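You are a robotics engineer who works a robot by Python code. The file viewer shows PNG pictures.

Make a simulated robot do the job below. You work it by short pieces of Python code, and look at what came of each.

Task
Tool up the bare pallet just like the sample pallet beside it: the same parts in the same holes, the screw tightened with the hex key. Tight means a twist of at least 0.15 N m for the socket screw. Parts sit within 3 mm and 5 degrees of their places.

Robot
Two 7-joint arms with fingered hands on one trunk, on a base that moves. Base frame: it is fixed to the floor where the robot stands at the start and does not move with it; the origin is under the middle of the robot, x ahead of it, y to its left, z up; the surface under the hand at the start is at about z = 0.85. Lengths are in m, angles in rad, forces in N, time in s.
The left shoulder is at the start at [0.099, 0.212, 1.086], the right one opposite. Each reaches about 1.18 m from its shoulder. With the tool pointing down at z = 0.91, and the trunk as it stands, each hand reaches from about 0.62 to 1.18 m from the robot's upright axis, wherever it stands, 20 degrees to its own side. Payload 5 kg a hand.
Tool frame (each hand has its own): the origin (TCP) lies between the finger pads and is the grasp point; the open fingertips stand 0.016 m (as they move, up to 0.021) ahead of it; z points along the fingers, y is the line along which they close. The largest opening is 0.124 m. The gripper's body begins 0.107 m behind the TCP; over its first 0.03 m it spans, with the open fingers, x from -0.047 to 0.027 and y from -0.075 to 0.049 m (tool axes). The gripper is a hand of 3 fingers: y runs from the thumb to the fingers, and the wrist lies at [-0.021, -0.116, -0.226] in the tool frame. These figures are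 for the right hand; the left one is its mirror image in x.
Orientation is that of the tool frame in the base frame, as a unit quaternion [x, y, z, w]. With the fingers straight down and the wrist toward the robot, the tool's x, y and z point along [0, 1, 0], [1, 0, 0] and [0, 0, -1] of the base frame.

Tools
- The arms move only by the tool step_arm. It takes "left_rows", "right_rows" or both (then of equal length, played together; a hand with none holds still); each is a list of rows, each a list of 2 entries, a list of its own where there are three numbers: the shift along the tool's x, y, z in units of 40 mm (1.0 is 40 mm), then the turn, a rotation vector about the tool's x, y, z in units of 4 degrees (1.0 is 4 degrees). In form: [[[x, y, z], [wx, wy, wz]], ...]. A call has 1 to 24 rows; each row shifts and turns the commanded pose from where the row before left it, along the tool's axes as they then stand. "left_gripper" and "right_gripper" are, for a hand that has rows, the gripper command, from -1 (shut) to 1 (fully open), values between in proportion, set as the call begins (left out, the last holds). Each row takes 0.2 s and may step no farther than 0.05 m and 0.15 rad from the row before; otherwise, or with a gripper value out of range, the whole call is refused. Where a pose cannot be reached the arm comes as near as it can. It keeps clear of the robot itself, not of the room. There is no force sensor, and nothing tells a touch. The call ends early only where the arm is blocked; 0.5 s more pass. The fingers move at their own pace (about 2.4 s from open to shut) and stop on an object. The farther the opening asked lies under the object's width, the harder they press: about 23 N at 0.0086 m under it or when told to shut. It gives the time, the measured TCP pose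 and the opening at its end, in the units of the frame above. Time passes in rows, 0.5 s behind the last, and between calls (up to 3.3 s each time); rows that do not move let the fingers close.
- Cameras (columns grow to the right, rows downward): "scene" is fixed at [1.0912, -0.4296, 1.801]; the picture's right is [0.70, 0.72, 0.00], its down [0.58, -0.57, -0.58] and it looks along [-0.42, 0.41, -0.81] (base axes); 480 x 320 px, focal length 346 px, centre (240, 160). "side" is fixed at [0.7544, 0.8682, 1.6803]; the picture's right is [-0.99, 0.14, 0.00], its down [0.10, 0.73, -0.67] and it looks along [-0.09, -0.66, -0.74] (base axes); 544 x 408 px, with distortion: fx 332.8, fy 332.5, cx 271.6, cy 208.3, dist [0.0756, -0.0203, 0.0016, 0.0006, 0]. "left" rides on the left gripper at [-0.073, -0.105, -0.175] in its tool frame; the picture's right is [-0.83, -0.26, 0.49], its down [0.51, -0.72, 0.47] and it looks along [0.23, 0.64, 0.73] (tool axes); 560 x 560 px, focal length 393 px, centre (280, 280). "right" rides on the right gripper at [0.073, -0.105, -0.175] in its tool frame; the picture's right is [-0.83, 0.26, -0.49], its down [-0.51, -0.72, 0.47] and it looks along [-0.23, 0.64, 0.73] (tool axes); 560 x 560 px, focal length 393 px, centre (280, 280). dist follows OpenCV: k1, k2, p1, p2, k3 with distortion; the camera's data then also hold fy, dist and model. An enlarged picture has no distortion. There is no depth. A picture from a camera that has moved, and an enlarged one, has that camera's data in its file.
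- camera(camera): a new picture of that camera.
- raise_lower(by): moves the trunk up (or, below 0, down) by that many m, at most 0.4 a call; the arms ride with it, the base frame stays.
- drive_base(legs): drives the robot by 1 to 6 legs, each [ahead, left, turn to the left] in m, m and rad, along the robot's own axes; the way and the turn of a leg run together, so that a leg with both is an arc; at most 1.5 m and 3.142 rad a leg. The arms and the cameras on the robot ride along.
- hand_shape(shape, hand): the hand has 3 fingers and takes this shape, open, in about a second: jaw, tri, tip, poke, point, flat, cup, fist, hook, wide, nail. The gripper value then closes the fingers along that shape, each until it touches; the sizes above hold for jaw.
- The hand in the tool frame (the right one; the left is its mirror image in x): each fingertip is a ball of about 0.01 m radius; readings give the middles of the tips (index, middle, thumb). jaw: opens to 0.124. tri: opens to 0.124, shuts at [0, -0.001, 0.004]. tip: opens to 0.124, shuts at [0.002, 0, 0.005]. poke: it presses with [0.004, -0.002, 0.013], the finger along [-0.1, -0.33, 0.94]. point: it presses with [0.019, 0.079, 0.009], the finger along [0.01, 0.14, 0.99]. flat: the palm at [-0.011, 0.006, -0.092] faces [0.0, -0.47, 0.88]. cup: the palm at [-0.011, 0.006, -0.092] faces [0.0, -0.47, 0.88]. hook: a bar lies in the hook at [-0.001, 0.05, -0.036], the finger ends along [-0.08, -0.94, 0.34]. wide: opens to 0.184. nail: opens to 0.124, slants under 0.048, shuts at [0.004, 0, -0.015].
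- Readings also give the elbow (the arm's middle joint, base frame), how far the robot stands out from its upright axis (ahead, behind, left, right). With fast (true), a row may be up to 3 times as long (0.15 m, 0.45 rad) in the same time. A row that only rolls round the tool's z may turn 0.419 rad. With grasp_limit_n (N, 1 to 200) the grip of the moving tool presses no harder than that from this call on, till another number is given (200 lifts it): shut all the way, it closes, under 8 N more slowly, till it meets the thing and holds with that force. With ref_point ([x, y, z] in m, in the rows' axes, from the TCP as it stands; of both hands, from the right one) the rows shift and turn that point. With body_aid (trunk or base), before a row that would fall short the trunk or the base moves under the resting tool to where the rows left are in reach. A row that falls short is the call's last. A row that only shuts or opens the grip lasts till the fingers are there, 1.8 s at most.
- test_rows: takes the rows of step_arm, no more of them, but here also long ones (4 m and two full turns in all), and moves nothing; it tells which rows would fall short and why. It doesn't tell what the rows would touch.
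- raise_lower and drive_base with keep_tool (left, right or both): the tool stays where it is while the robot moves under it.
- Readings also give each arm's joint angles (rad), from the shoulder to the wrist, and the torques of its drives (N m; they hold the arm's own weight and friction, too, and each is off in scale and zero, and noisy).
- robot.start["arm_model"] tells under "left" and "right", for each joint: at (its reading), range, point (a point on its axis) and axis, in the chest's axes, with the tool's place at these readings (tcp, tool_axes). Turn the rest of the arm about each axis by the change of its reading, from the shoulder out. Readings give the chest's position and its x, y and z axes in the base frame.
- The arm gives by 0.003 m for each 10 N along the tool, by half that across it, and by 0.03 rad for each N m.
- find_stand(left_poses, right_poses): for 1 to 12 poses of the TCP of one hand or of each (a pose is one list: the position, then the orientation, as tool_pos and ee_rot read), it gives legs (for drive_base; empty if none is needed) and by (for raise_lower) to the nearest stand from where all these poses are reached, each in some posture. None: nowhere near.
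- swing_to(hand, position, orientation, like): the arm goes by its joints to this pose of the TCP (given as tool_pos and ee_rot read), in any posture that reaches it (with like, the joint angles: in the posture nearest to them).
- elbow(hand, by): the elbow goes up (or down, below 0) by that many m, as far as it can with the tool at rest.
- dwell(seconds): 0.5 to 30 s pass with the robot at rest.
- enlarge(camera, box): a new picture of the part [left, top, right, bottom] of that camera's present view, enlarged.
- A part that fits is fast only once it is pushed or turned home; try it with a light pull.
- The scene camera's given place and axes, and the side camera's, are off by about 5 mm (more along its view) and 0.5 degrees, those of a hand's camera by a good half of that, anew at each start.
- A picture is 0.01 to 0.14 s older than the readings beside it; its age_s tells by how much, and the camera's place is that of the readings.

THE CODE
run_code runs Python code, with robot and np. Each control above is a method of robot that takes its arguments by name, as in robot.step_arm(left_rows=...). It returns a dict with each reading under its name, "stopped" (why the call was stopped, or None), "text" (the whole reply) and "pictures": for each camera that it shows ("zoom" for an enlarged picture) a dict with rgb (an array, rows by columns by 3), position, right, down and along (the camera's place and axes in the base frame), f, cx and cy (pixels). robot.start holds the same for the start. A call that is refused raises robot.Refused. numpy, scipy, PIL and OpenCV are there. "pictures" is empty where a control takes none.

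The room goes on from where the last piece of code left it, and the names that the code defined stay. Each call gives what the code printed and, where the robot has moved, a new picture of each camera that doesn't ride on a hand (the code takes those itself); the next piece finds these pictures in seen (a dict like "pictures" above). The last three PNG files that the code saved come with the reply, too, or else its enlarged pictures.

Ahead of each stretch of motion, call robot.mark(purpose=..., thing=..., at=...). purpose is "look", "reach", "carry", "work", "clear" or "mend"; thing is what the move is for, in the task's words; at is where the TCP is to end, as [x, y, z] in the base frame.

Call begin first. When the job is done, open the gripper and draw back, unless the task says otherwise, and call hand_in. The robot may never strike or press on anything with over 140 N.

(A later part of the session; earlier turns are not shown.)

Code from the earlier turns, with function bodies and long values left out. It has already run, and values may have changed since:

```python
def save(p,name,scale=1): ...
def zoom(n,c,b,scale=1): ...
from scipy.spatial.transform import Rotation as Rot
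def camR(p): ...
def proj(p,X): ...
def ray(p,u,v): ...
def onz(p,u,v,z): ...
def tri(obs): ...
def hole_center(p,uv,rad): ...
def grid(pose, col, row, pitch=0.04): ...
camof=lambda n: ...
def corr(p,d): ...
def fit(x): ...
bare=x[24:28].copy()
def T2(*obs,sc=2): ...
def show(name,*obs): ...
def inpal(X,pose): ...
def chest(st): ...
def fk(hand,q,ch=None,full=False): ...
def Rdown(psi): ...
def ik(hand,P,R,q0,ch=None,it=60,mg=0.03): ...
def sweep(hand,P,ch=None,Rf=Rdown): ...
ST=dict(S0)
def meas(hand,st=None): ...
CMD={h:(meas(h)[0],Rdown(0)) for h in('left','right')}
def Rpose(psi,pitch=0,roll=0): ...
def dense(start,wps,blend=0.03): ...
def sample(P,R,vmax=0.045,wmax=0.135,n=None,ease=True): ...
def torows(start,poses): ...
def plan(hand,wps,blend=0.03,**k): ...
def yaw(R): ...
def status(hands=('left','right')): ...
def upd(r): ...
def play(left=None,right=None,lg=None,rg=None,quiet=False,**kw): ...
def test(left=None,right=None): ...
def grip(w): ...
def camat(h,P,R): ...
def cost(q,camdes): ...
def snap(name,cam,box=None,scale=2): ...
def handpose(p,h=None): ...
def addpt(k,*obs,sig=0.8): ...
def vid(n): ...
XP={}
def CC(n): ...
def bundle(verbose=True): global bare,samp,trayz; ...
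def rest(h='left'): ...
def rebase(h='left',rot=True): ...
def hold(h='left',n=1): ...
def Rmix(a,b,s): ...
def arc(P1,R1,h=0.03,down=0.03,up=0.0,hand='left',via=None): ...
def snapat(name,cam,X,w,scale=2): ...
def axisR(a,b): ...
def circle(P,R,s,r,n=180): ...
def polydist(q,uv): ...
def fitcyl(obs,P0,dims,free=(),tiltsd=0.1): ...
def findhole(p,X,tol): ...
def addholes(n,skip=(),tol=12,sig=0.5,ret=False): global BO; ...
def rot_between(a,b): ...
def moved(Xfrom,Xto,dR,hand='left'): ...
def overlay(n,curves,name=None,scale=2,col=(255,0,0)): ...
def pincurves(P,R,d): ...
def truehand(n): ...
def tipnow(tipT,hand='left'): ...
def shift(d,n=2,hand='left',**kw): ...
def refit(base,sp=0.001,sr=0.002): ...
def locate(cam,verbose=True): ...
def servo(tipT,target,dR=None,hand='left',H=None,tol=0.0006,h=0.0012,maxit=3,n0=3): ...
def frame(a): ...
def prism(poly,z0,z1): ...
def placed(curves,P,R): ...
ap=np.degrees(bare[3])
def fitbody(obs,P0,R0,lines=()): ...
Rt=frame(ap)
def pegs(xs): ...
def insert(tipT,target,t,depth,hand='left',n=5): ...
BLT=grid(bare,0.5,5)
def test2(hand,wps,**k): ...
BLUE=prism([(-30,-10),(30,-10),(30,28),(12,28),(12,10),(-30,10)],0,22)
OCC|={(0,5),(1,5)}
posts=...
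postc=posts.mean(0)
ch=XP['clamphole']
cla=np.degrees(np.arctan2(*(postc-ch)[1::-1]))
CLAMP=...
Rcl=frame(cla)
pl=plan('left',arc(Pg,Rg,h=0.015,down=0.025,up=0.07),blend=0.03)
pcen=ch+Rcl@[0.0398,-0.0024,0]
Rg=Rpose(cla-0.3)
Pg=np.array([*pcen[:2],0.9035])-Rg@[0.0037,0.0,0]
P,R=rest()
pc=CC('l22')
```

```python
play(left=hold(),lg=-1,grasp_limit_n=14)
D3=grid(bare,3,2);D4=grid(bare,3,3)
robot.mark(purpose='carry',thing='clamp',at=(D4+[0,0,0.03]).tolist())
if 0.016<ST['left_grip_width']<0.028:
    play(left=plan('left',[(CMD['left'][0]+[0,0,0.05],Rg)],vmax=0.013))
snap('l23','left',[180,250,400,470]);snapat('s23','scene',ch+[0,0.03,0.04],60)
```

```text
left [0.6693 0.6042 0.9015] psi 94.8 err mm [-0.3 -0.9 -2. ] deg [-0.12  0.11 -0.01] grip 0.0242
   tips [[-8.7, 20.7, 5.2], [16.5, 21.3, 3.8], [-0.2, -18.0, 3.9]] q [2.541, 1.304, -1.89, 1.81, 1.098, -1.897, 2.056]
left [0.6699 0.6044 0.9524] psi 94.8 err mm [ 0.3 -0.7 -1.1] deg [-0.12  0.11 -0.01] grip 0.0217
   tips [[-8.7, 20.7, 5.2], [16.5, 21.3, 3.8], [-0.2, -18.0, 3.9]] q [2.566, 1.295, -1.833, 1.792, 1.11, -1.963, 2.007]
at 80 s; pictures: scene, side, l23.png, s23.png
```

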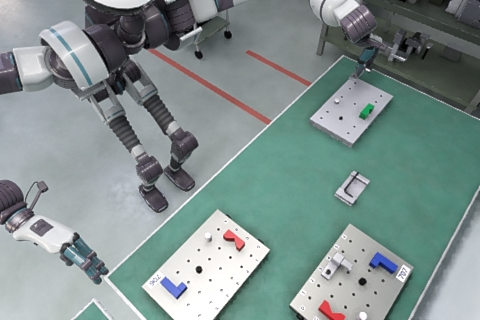

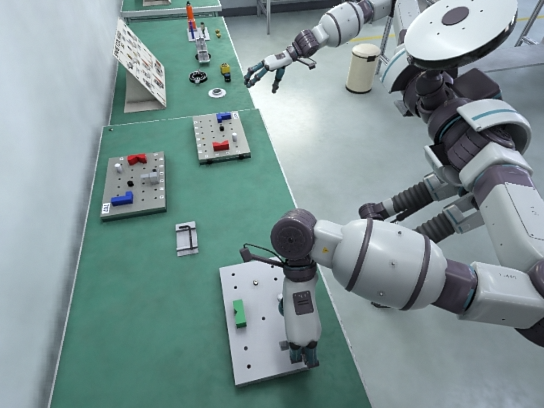

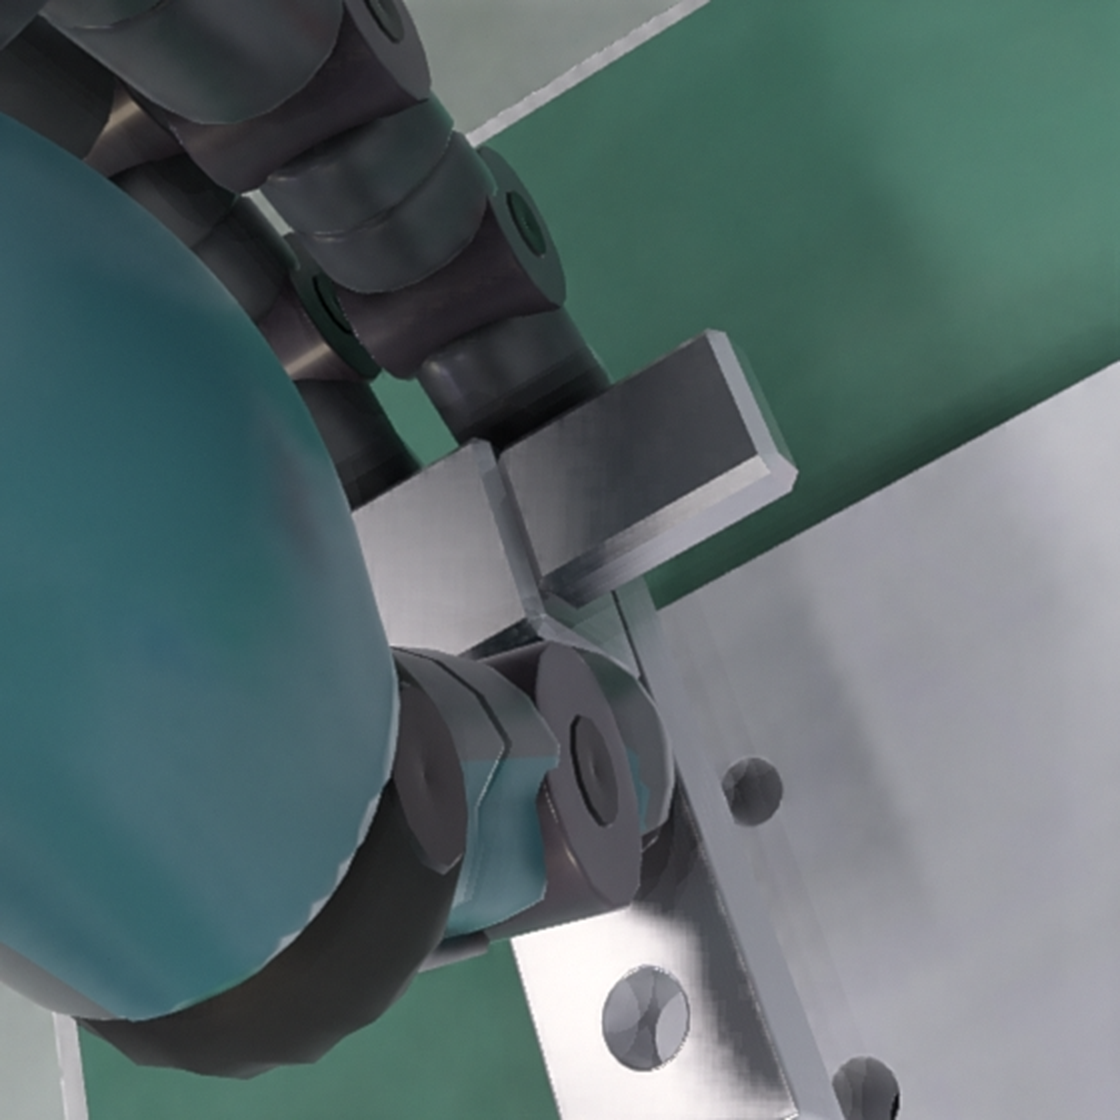

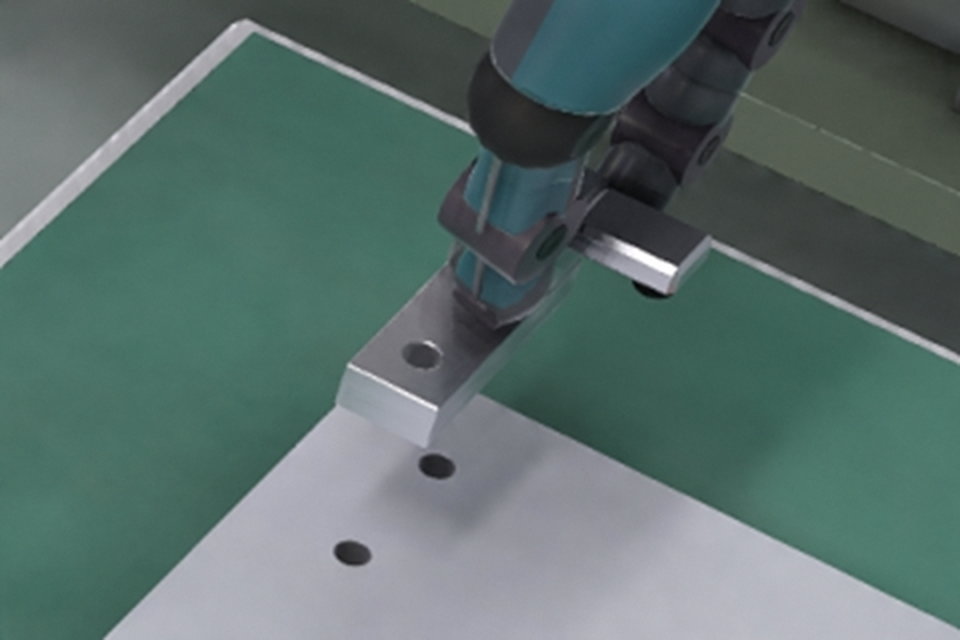

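```python
R1=Rpose(ap-90.3);RCT=frame(ap-90)
P1=D3+RCT@[0.0405,-0.0037,0]+[0,0,0.046]
pl=plan('left',arc(P1,R1,h=0.03,down=0.05,up=0.02,via=Rpose(5)),blend=0.03);print(len(pl));test(left=pl)
play(left=pl)
vl=locate('left');vr=locate('right')
snapat('r24','right',(D3+D4)/2+[0,0,0.028],94);snapat('l24','left',(D3+D4)/2+[-0.005,0,0.035],220)
```

```text
27
every row is in reach
left fingertips at the last pose, as now bent (base frame): [[0.871, -0.316, 0.92], [0.896, -0.314, 0.921], [0.876, -0.276, 0.922]]
left [ 0.8785 -0.2942  0.9244] psi -84.2 err mm [3.2 0.4 1.1] deg [0.   0.   0.43] grip 0.0216
   tips [[-7.7, 20.7, 5.5], [14.2, 22.4, 5.1], [-1.4, -17.6, 2.9]] q [2.231, -0.098, -1.45, 0.752, 1.899, -1.154, -0.684]
left 9 holes rms 0.23 [ 0.26  0.   -0.7  -0.22  0.58  0.95]
right 11 holes rms 0.30 [-0.05 -0.38 -0.33  1.46 -1.72 -0.72]
at 87 s; pictures: scene, side, r24.png, l24.png
```

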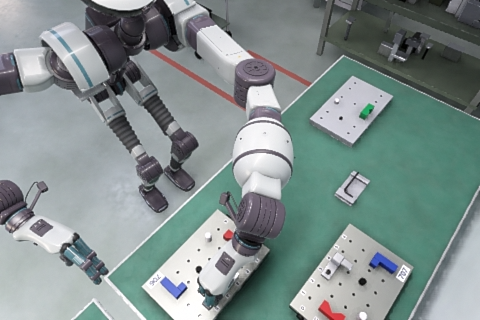

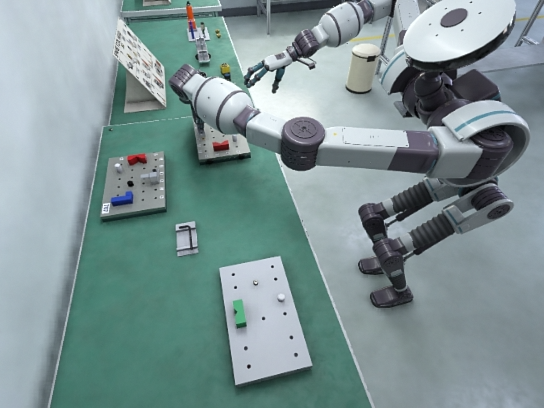

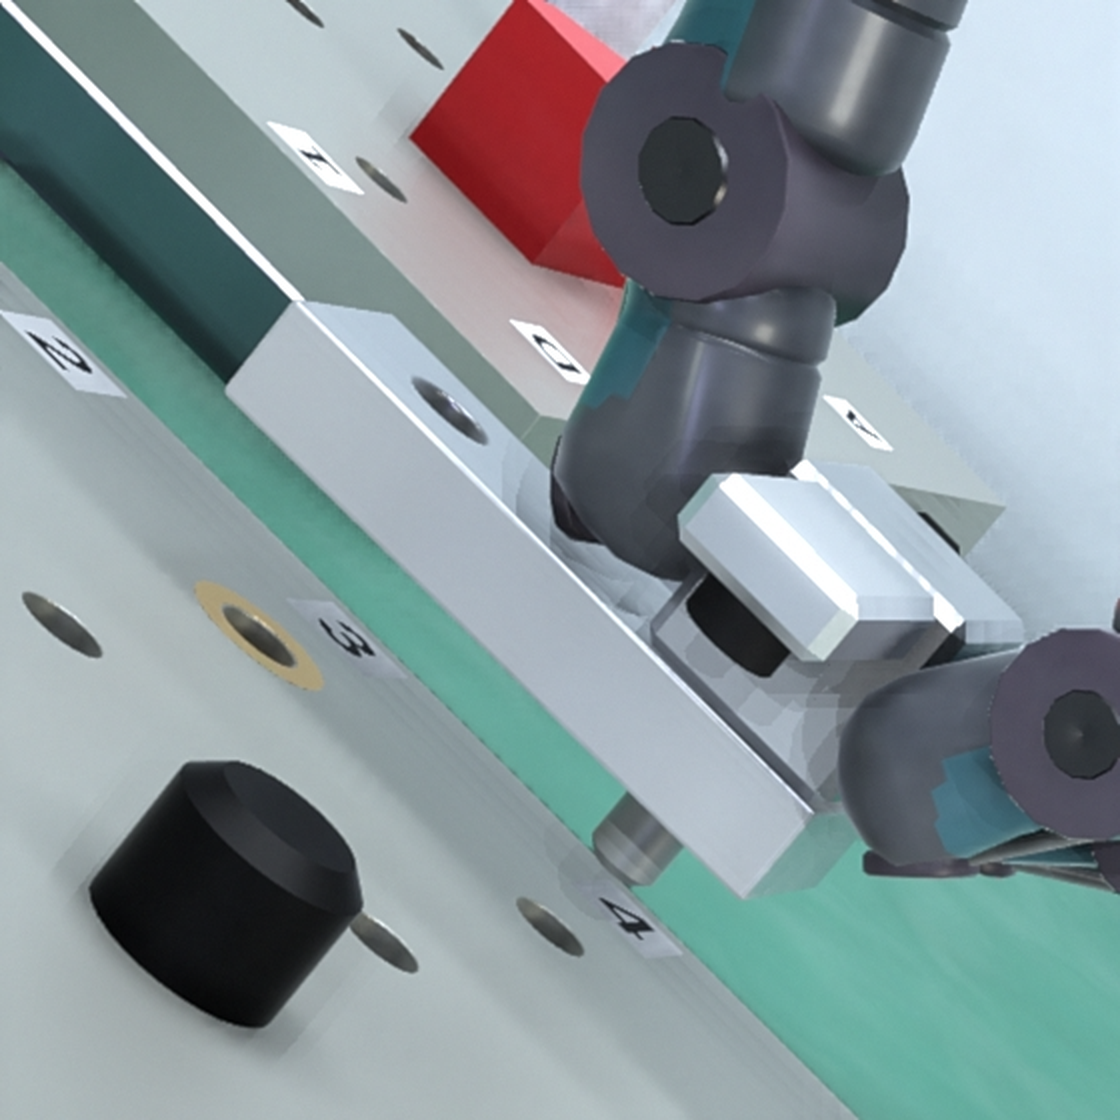

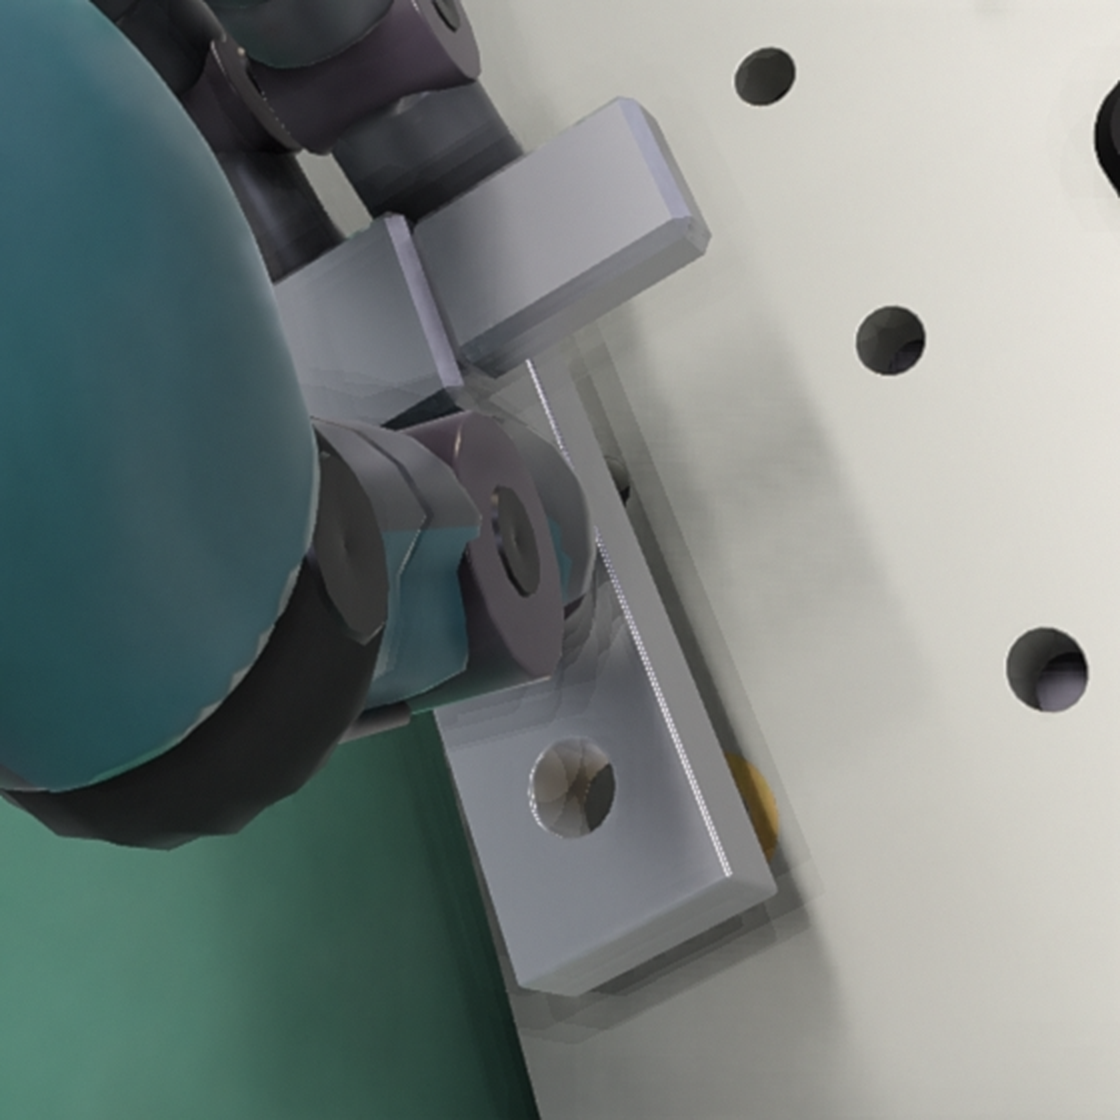

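```python
obs=[('r24',(0,0,12),(450,410)),('r24',(-13.6,-11.6,11.6),(299,302)),('r24',(-13.6,-11.6,0.4),(226,387)),('r24',(-13.6,11.6,11.6),(389,316),3),('r24',(53.6,-11.6,0.4),(743,897)),('r24',(53.6,-11.6,11.6),(813,812),2),('r24',(40,0,-8.6),(623,858),2),
('l24',(0,0,12),(572,787),1),('l24',(-13.6,-11.6,11.6),(729,876)),('l24',(-13.6,-11.6,0.4),(776,890)),('l24',(-13.6,11.6,11.6),(519,985))]
lines=[('l24',(-14,-11.6,11.6),(54,-11.6,11.6),[(529,362),(600,545)])]
Pb,Rb=fitbody(obs,D3,RCT,lines)
CLAMP=prism([(-14,-12),(54,-12),(54,12),(-14,12)],0,12)+prism([(30,-12),(54,-12),(54,12),(30,12)],12,36)+[circle(np.zeros(3),np.eye(3),0.012,0.0045,40)]
for n in('r24','l24'):overlay(n,placed(CLAMP+pegs([40]),Pb,Rb)+[circle(grid(bare,3,r),np.eye(3),0,0.004) for r in(2,3)]+[circle(D3,np.eye(3),0,0.0075)])
H=truehand(vl);print('hand-cmd',(H[0]-CMD['left'][0])*1000)
```

```text
res [ 0.8 -0.4 -0.8 -0.7  1.5  1.8  0.5  0.5 -0.9 -0.7  0.   0.4 -0.2 -0.2  0.5  0.6 -0.3 -0.2 -0.8 -0.   2.2 -0.7  0.3  0.1] 
P-P0 mm [ 2.28  0.16 18.26] rot deg [0.05 0.96 2.6 ] sd [0.0001 0.0001 0.0001 0.0033 0.0094 0.0035]
hand-cmd [ 3.7209 -0.2586  1.7247]
at 87 s; pictures: r24.png, l24.png
```

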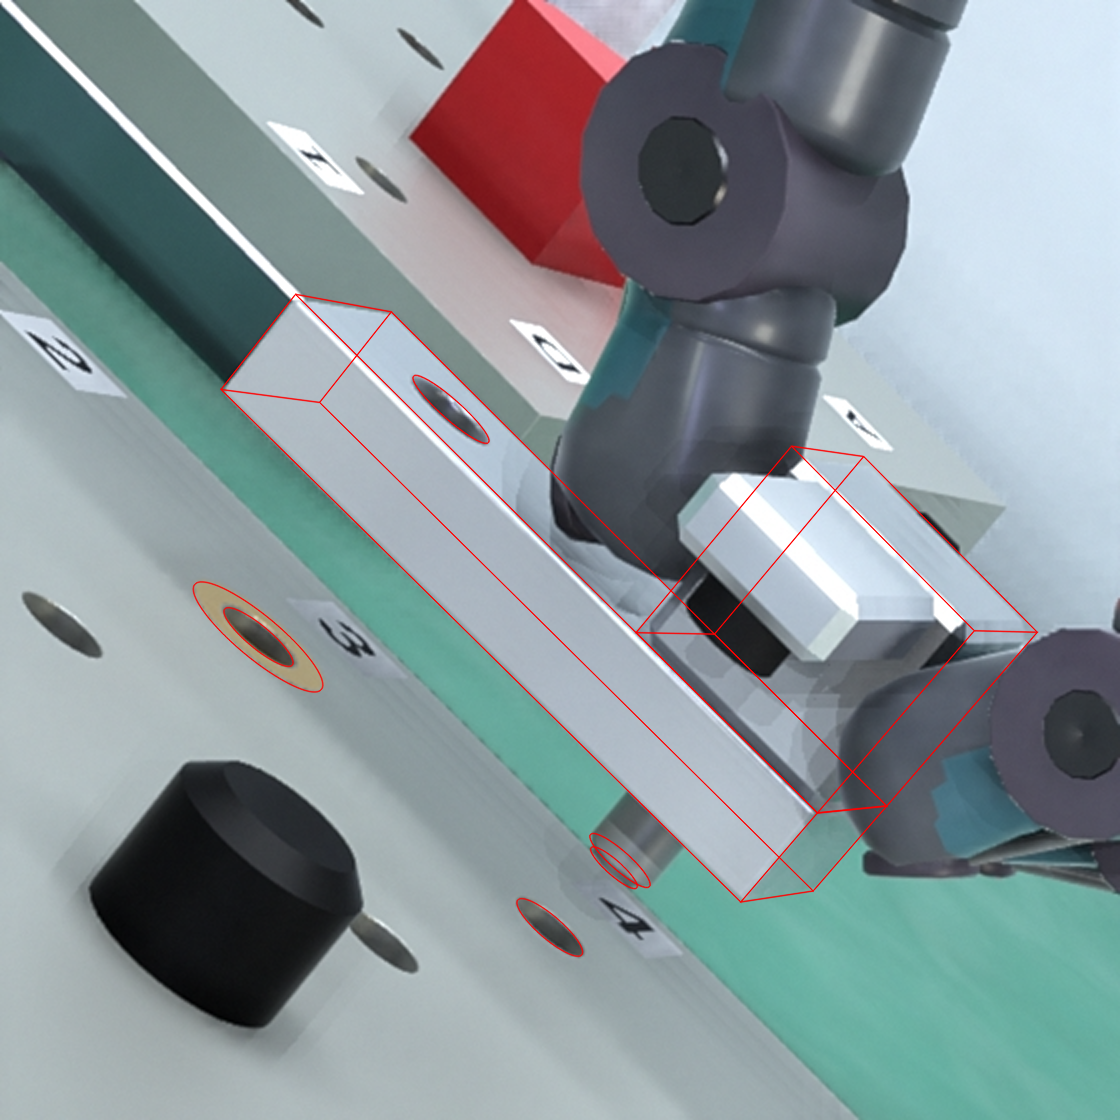

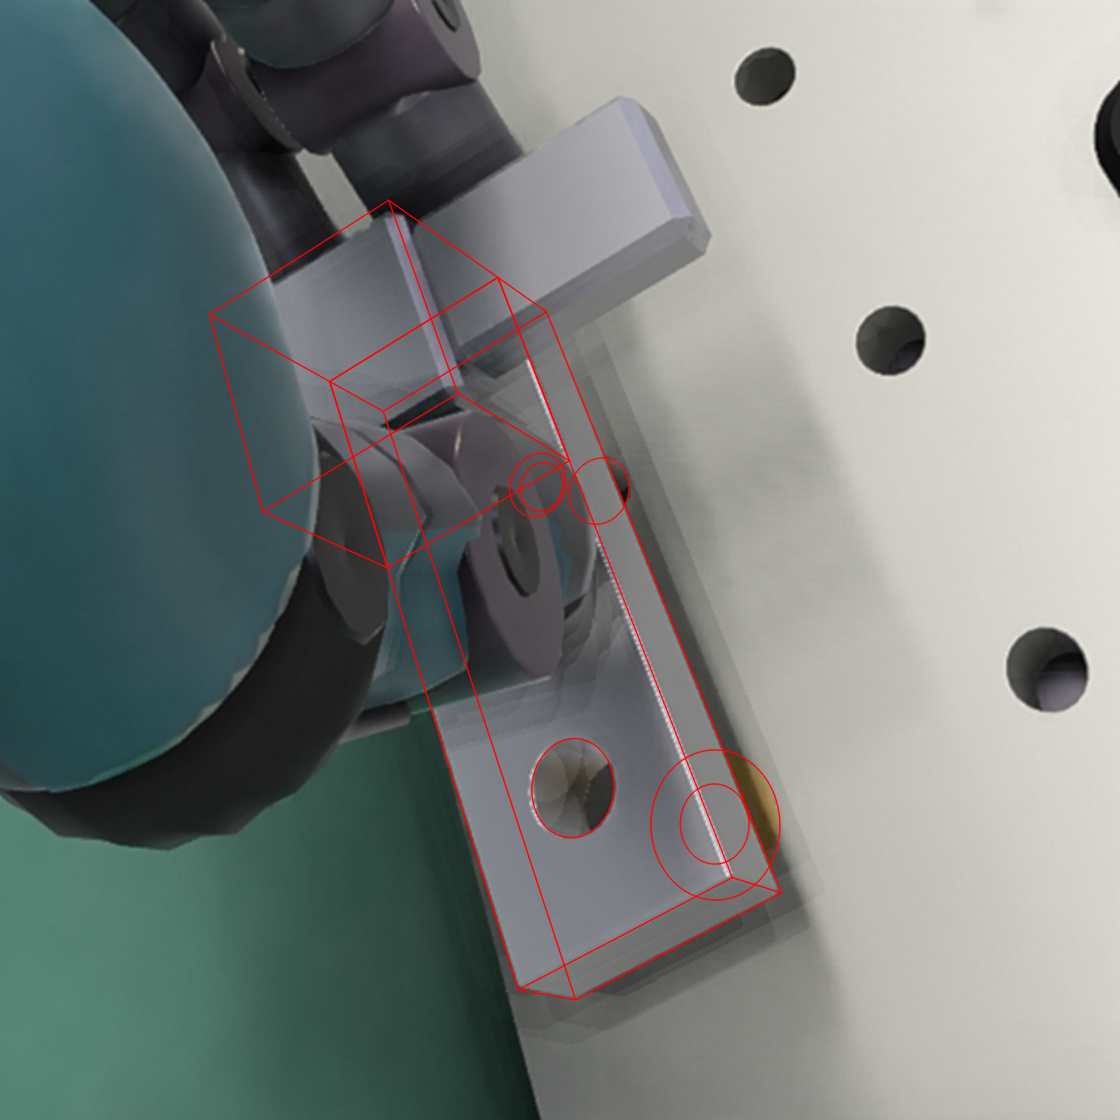

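```python
tip=Pb+Rb@[0.04,0,-0.0096];tipT=H[1].T@(tip-H[0]);RbT=H[1].T@Rb;PbT=H[1].T@(Pb-H[0])
t,P,R=servo(tipT,D4,RCT@Rb.T,H=H,h=0.0016)
print('rot err',np.degrees(Rot.from_matrix(R@RbT@RCT.T).as_rotvec()),'hole',(P+R@PbT-D3)*1000)
if np.linalg.norm((t-D4)[:2])<0.0007:
    t,P,R=insert(tipT,D4,t,0.0100)
    print('rot err',np.degrees(Rot.from_matrix(R@RbT@RCT.T).as_rotvec()),'hole',(P+R@PbT-D3)*1000)
locate('right');snapat('r25','right',(D3+D4)/2+[0,0,0.015],94);snapat('l25','left',D3+[-0.002,0,0.01],100)
for n in('r25','l25'):overlay(n,placed(CLAMP,D3+[0,0,0.0003],RCT)+[circle(D3,np.eye(3),0,0.004)])
```

```text
tip-target [-1.86 -0.56  3.31]
tip-target [1.05 0.62 1.56]
tip-target [-0.36  0.46  1.13]
rot err [-0.1008 -0.0054 -0.4451] hole [-0.0555  0.5097 10.6619]
left [ 0.874  -0.2945  0.9075] psi -87.0 err mm [2.3 0.4 3.6] deg [-0.02  0.04  0.16] grip 0.0219
   tips [[-7.7, 20.7, 5.5], [14.2, 22.4, 5.1], [-1.4, -17.6, 2.9]] q [2.201, -0.091, -1.438, 0.771, 1.885, -1.15, -0.737]
tip-hole [-0.0849  0.1131 -9.5943] hand-cmd [2.6549 0.127  2.8988]
rot err [-0.1159  0.0301 -0.3907] hole [ 0.1916  0.1586 -0.0728]
right 10 holes rms 0.31 [-0.14 -0.62 -0.59  1.4  -1.4  -0.79]
at 92 s; pictures: scene, side, r25.png, l25.png
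```

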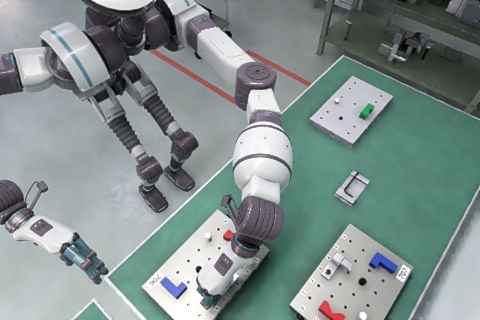

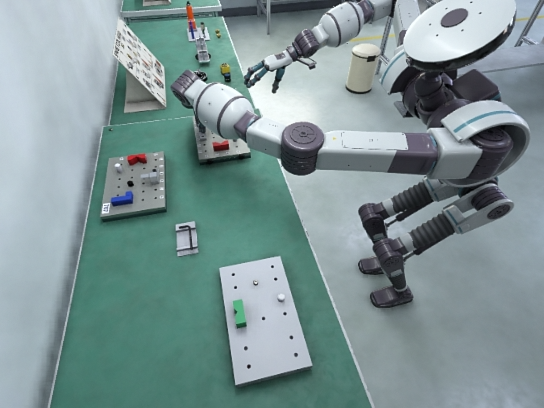

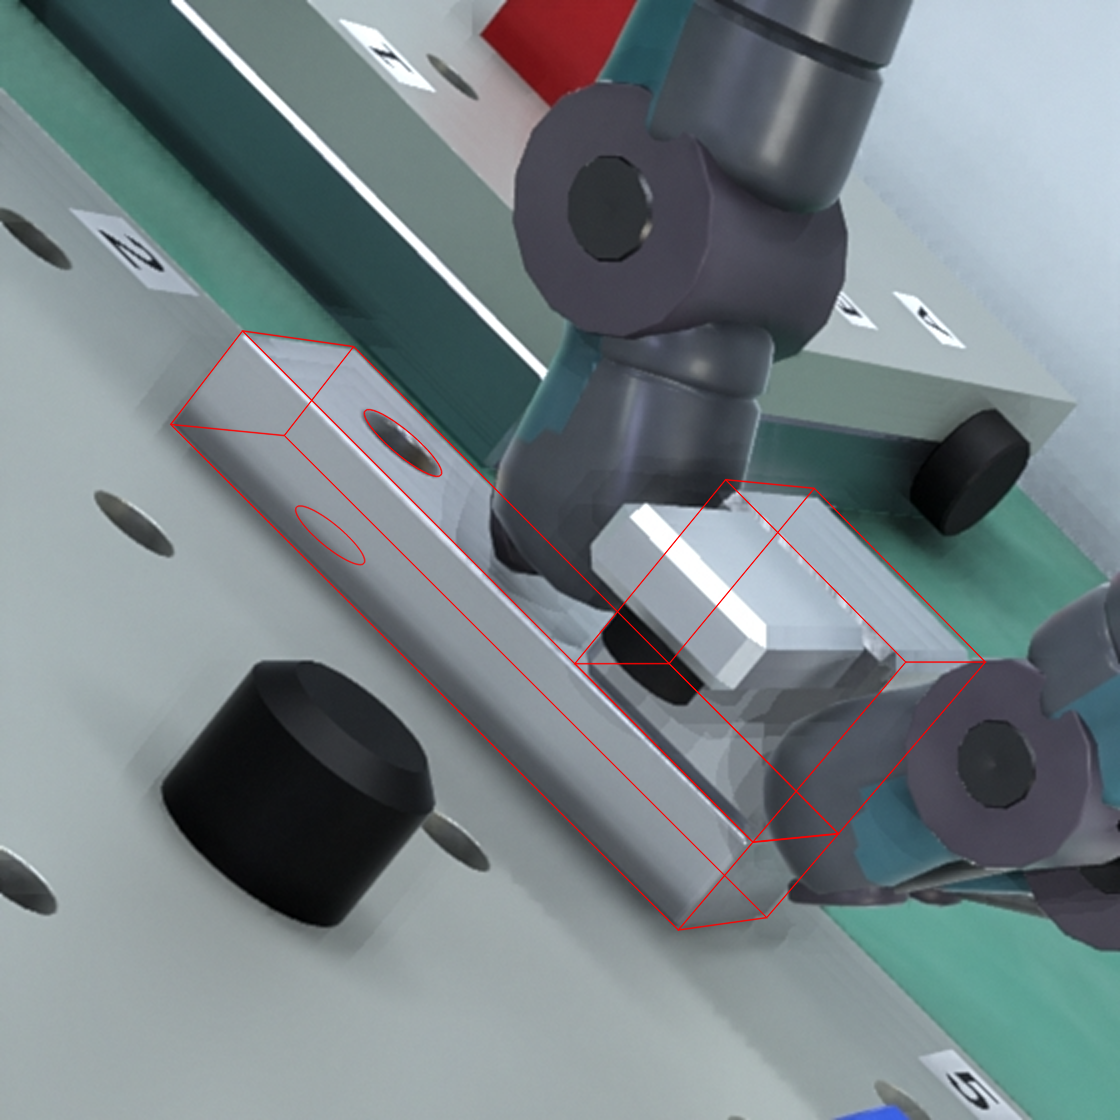

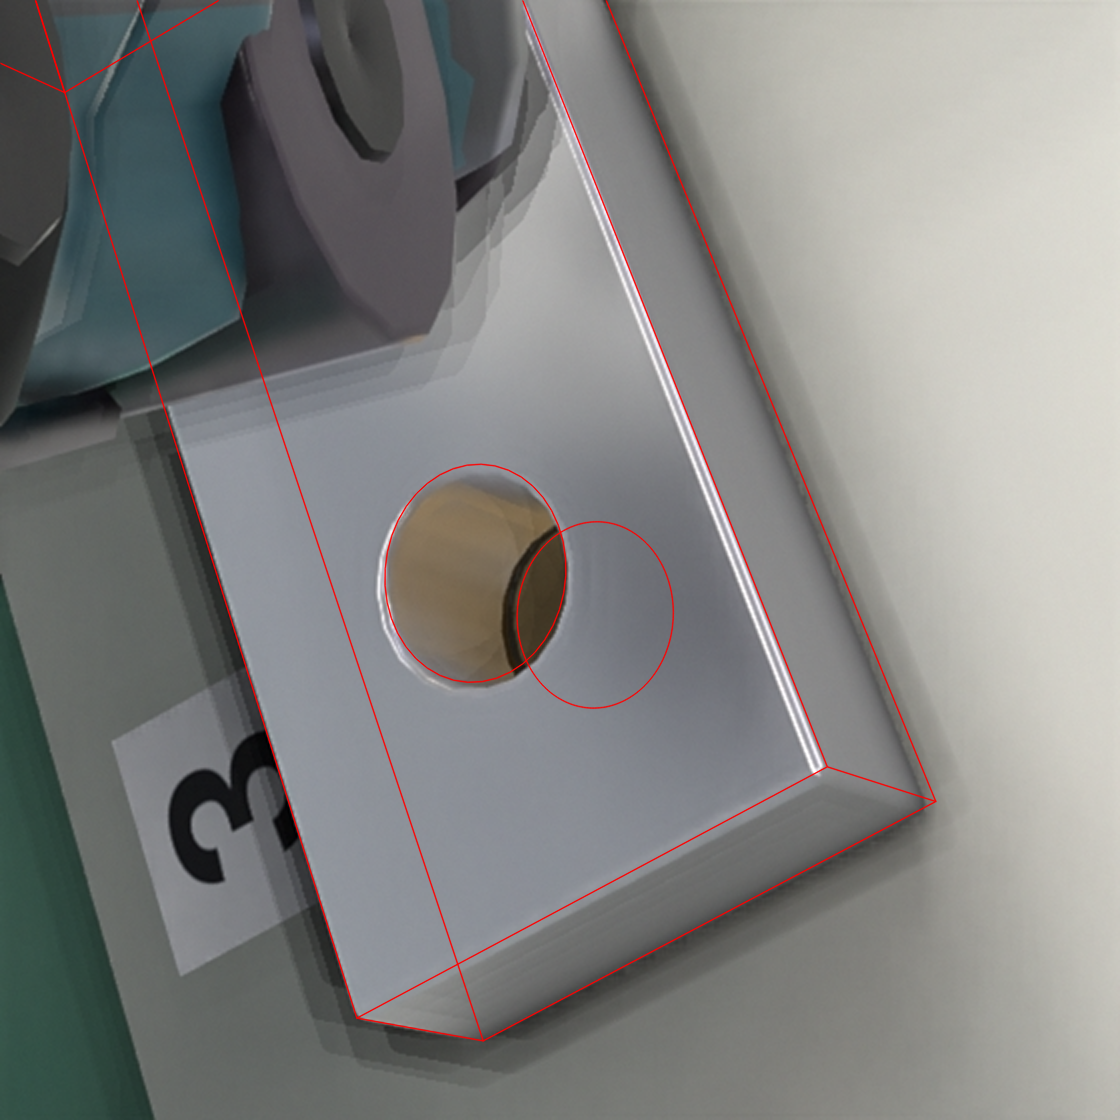

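```python
OCC|={(3,3)}
robot.mark(purpose='clear',thing='clamp',at=(CMD['left'][0]+[0,0,0.06]).tolist())
play(left=hold(),lg=grip(0.036),quiet=True)
CMD['left']=(CMD['left'][0]+[0.0012,0,0.001],CMD['left'][1])
Rg=Rpose(5.5);Pg=np.array([*XP['screw'][:2],0.955])-Rg@[-0.004,0,0]
pl=plan('left',arc(Pg,Rg,h=0.012,down=0.01,up=0.05),blend=0.025);print(len(pl))
robot.mark(purpose='reach',thing='socket screw',at=(Pg-[0,0,0.075]).tolist())
play(left=pl)
r=robot.hand_shape(shape='nail',hand='left');upd(r);print(r['text'][:700])
play(left=plan('left',[(Pg-[0,0,0.04],Rg)],n=9),lg=grip(0.025))
snap('l26','left',[190,250,400,460]);snapat('d26','side',XP['screw']+[0,0,0.04],60)
locate('right');snapat('r26','right',(D3+D4)/2+[0,0,0.015],94);overlay('r26',placed(CLAMP,D3+[0,0,0.0003],RCT))
```

```text
20
left [0.7342 0.4157 0.9564] psi 5.5 err mm [-1.8  1.4  1.4] deg [-0.17  0.15  0.01] grip 0.0359
   tips [[-7.9, 27.2, 4.4], [14.9, 27.5, 4.4], [0.7, -29.3, 3.9]] q [2.506, 1.312, -1.723, 1.969, 1.248, -1.21, 0.815]
time_s: 98.7
left_tool_pos: [0.7344, 0.4147, 0.9557]
left_ee_rot: [0.672, 0.74, -0.001, 0.0]
left_grip_width: 0.1098
left_shape: nail
left_fingertips: [[-0.0013, 0.0703, 0.0029], [0.0128, -0.0027, -0.0517], [0.0004, -0.0717, 0.0023]]
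left_joint angles: [2.506, 1.312, -1.723, 1.969, 1.248, -1.211, 0.815]
left_joint torques: [25.29, -11.16, 17.21, -4.14, -0.86, 0.93, 0.47]
left_elbow: [0.2475, 0.6652, 1.132]
right_tool_pos: [0.6123, -0.5122, 0.9382]
right_ee_rot: [0.56, 0.788, 0.137, 0.216]
right_grip_width: 0.1237
right_shape: jaw
right_fingertips: [[0.0083, 0.0709, 0.0037], [-0.0158, 0.0723, 0.005], [0.0011, -0.0719, 0.0017]]
right_joint angles: [1.496, 1.951, -1.058, 2.225, -2.054, 0.202, -
left [0.7356 0.4149 0.9149] psi 5.5 err mm [-0.4  0.6 -0.1] deg [-0.08  0.08  0.01] grip 0.0266
   tips [[-4.6, 21.0, -15.3], [12.8, -3.8, -58.1], [-3.2, -25.1, -17.0]] q [2.438, 1.321, -1.733, 1.983, 1.189, -1.154, 0.845]
right 10 holes rms 0.28 [-0.11 -0.55 -0.58  1.56 -1.36 -0.72]
at 101 s; pictures: scene, side, l26.png, d26.png, r26.png
```

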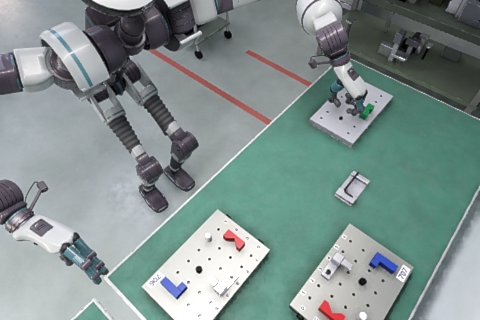

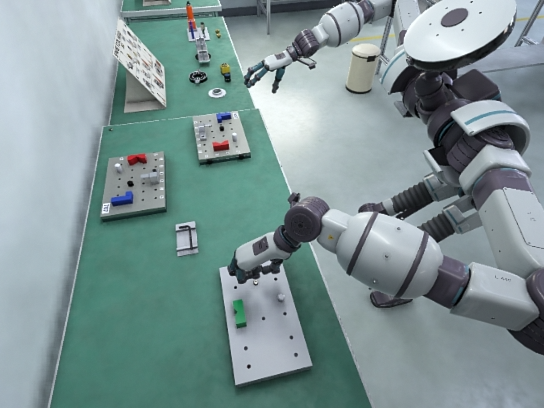

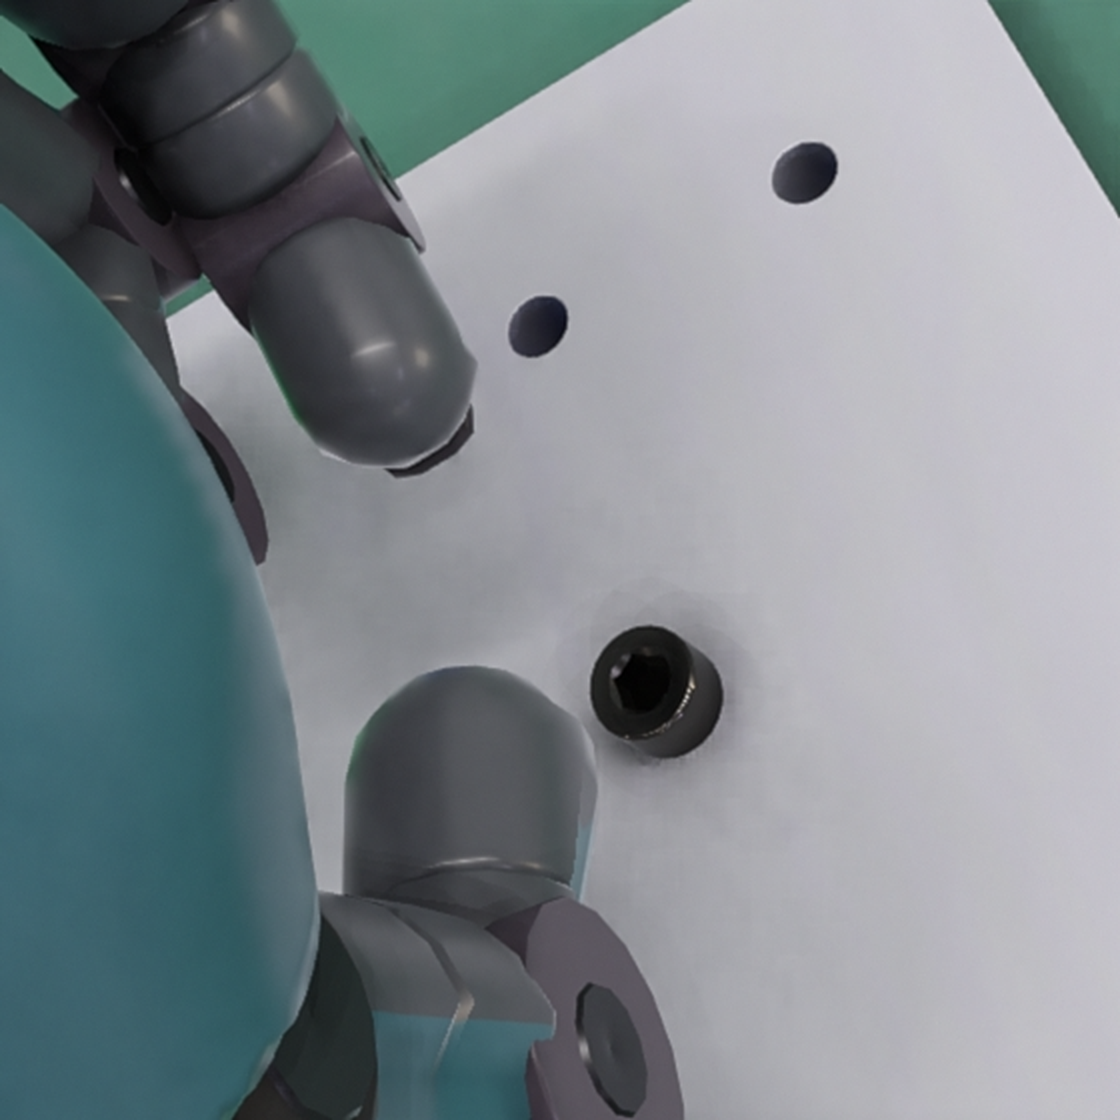

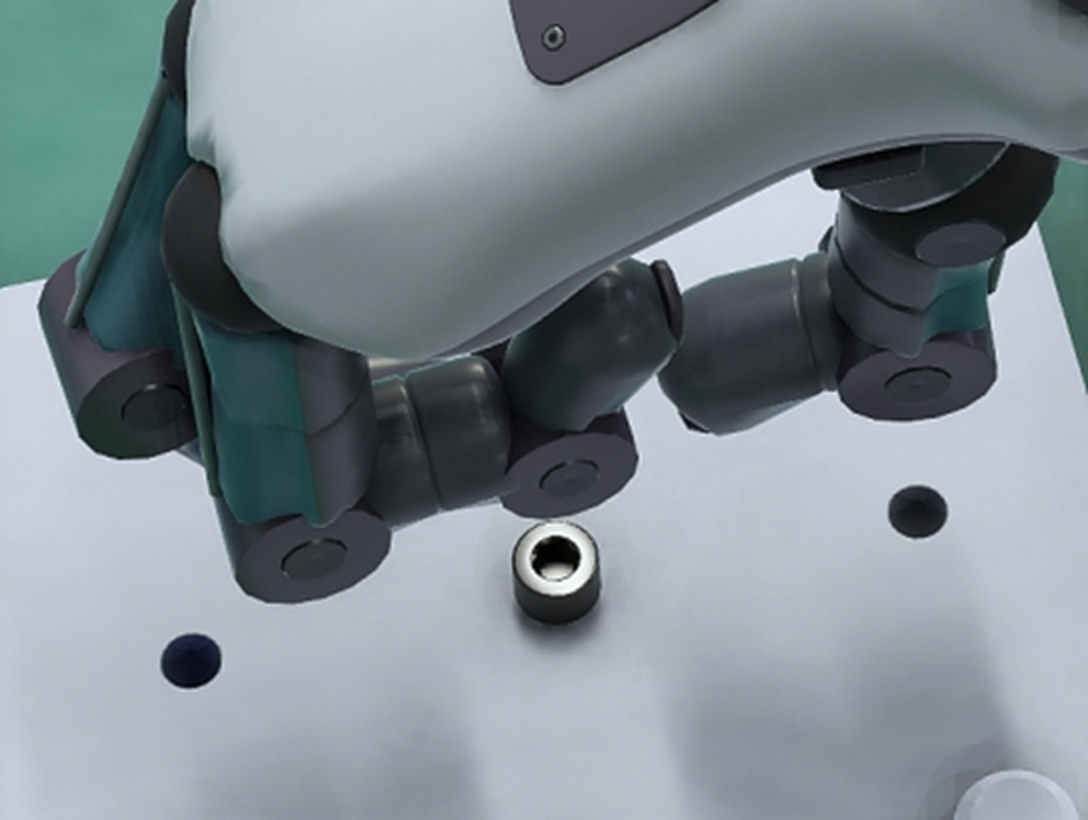

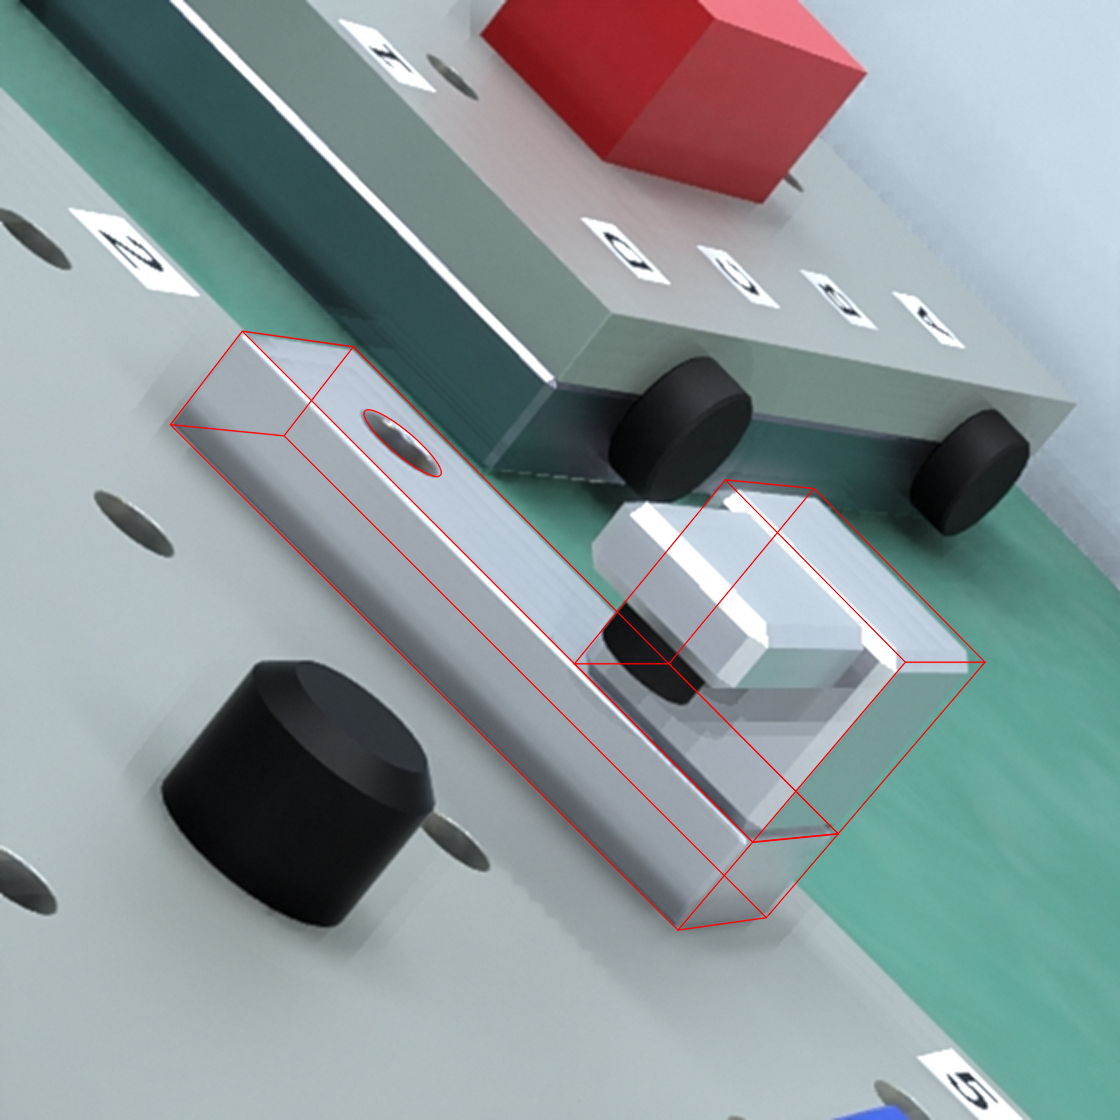

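```python
P,R=rest();Xs=onz(CC('l26'),641/2,684/2,0.8818);print('screw',Xs,'tool',R.T@(Xs-P)*1000,'hand-cmd',(P-CMD['left'][0])*1000)
print('tri',T2(('l26',641,684),('d26',556,558)))
e=Xs-(P+R@[-0.0039,-0.0015,0]);e[2]=0.8702-P[2];print(e)
P0=CMD['left'][0]
play(left=plan('left',[(P0+e*[1,1,0.6],Rg),(P0+e,Rg)],vmax=0.012,blend=0.005))
P,R=rest();print(P,(P-CMD['left'][0])*1000)
snap('l27','left',[200,270,360,430]);snapat('d27','side',XP['screw']+[0,0,0.005],45);snapat('s27','scene',XP['screw']+[0,0,0.005],45)
```

```text
screw [0.7356 0.41   0.8818] tool [-5.5991  0.3134 32.9092] hand-cmd [-1.1625  1.2176 -0.2886]
tri (array([0.7363, 0.4105, 0.8803]), np.float64(2.1901255534938288e-05))
[ 0.0019 -0.0015 -0.0445]
left [0.7388 0.4121 0.8704] psi 5.5 err mm [ 0.9 -0.7 -0.1] deg [-0.09  0.24  0.01] grip 0.0246
   tips [[-5.2, 22.1, -14.6], [13.1, -4.0, -57.0], [-2.7, -23.8, -16.6]] q [2.374, 1.316, -1.766, 1.983, 1.121, -1.086, 0.888]
[0.7368 0.4122 0.8698] [-1.0598 -0.5318 -0.7137]
at 103 s; pictures: scene, side, l27.png, d27.png, s27.png
```

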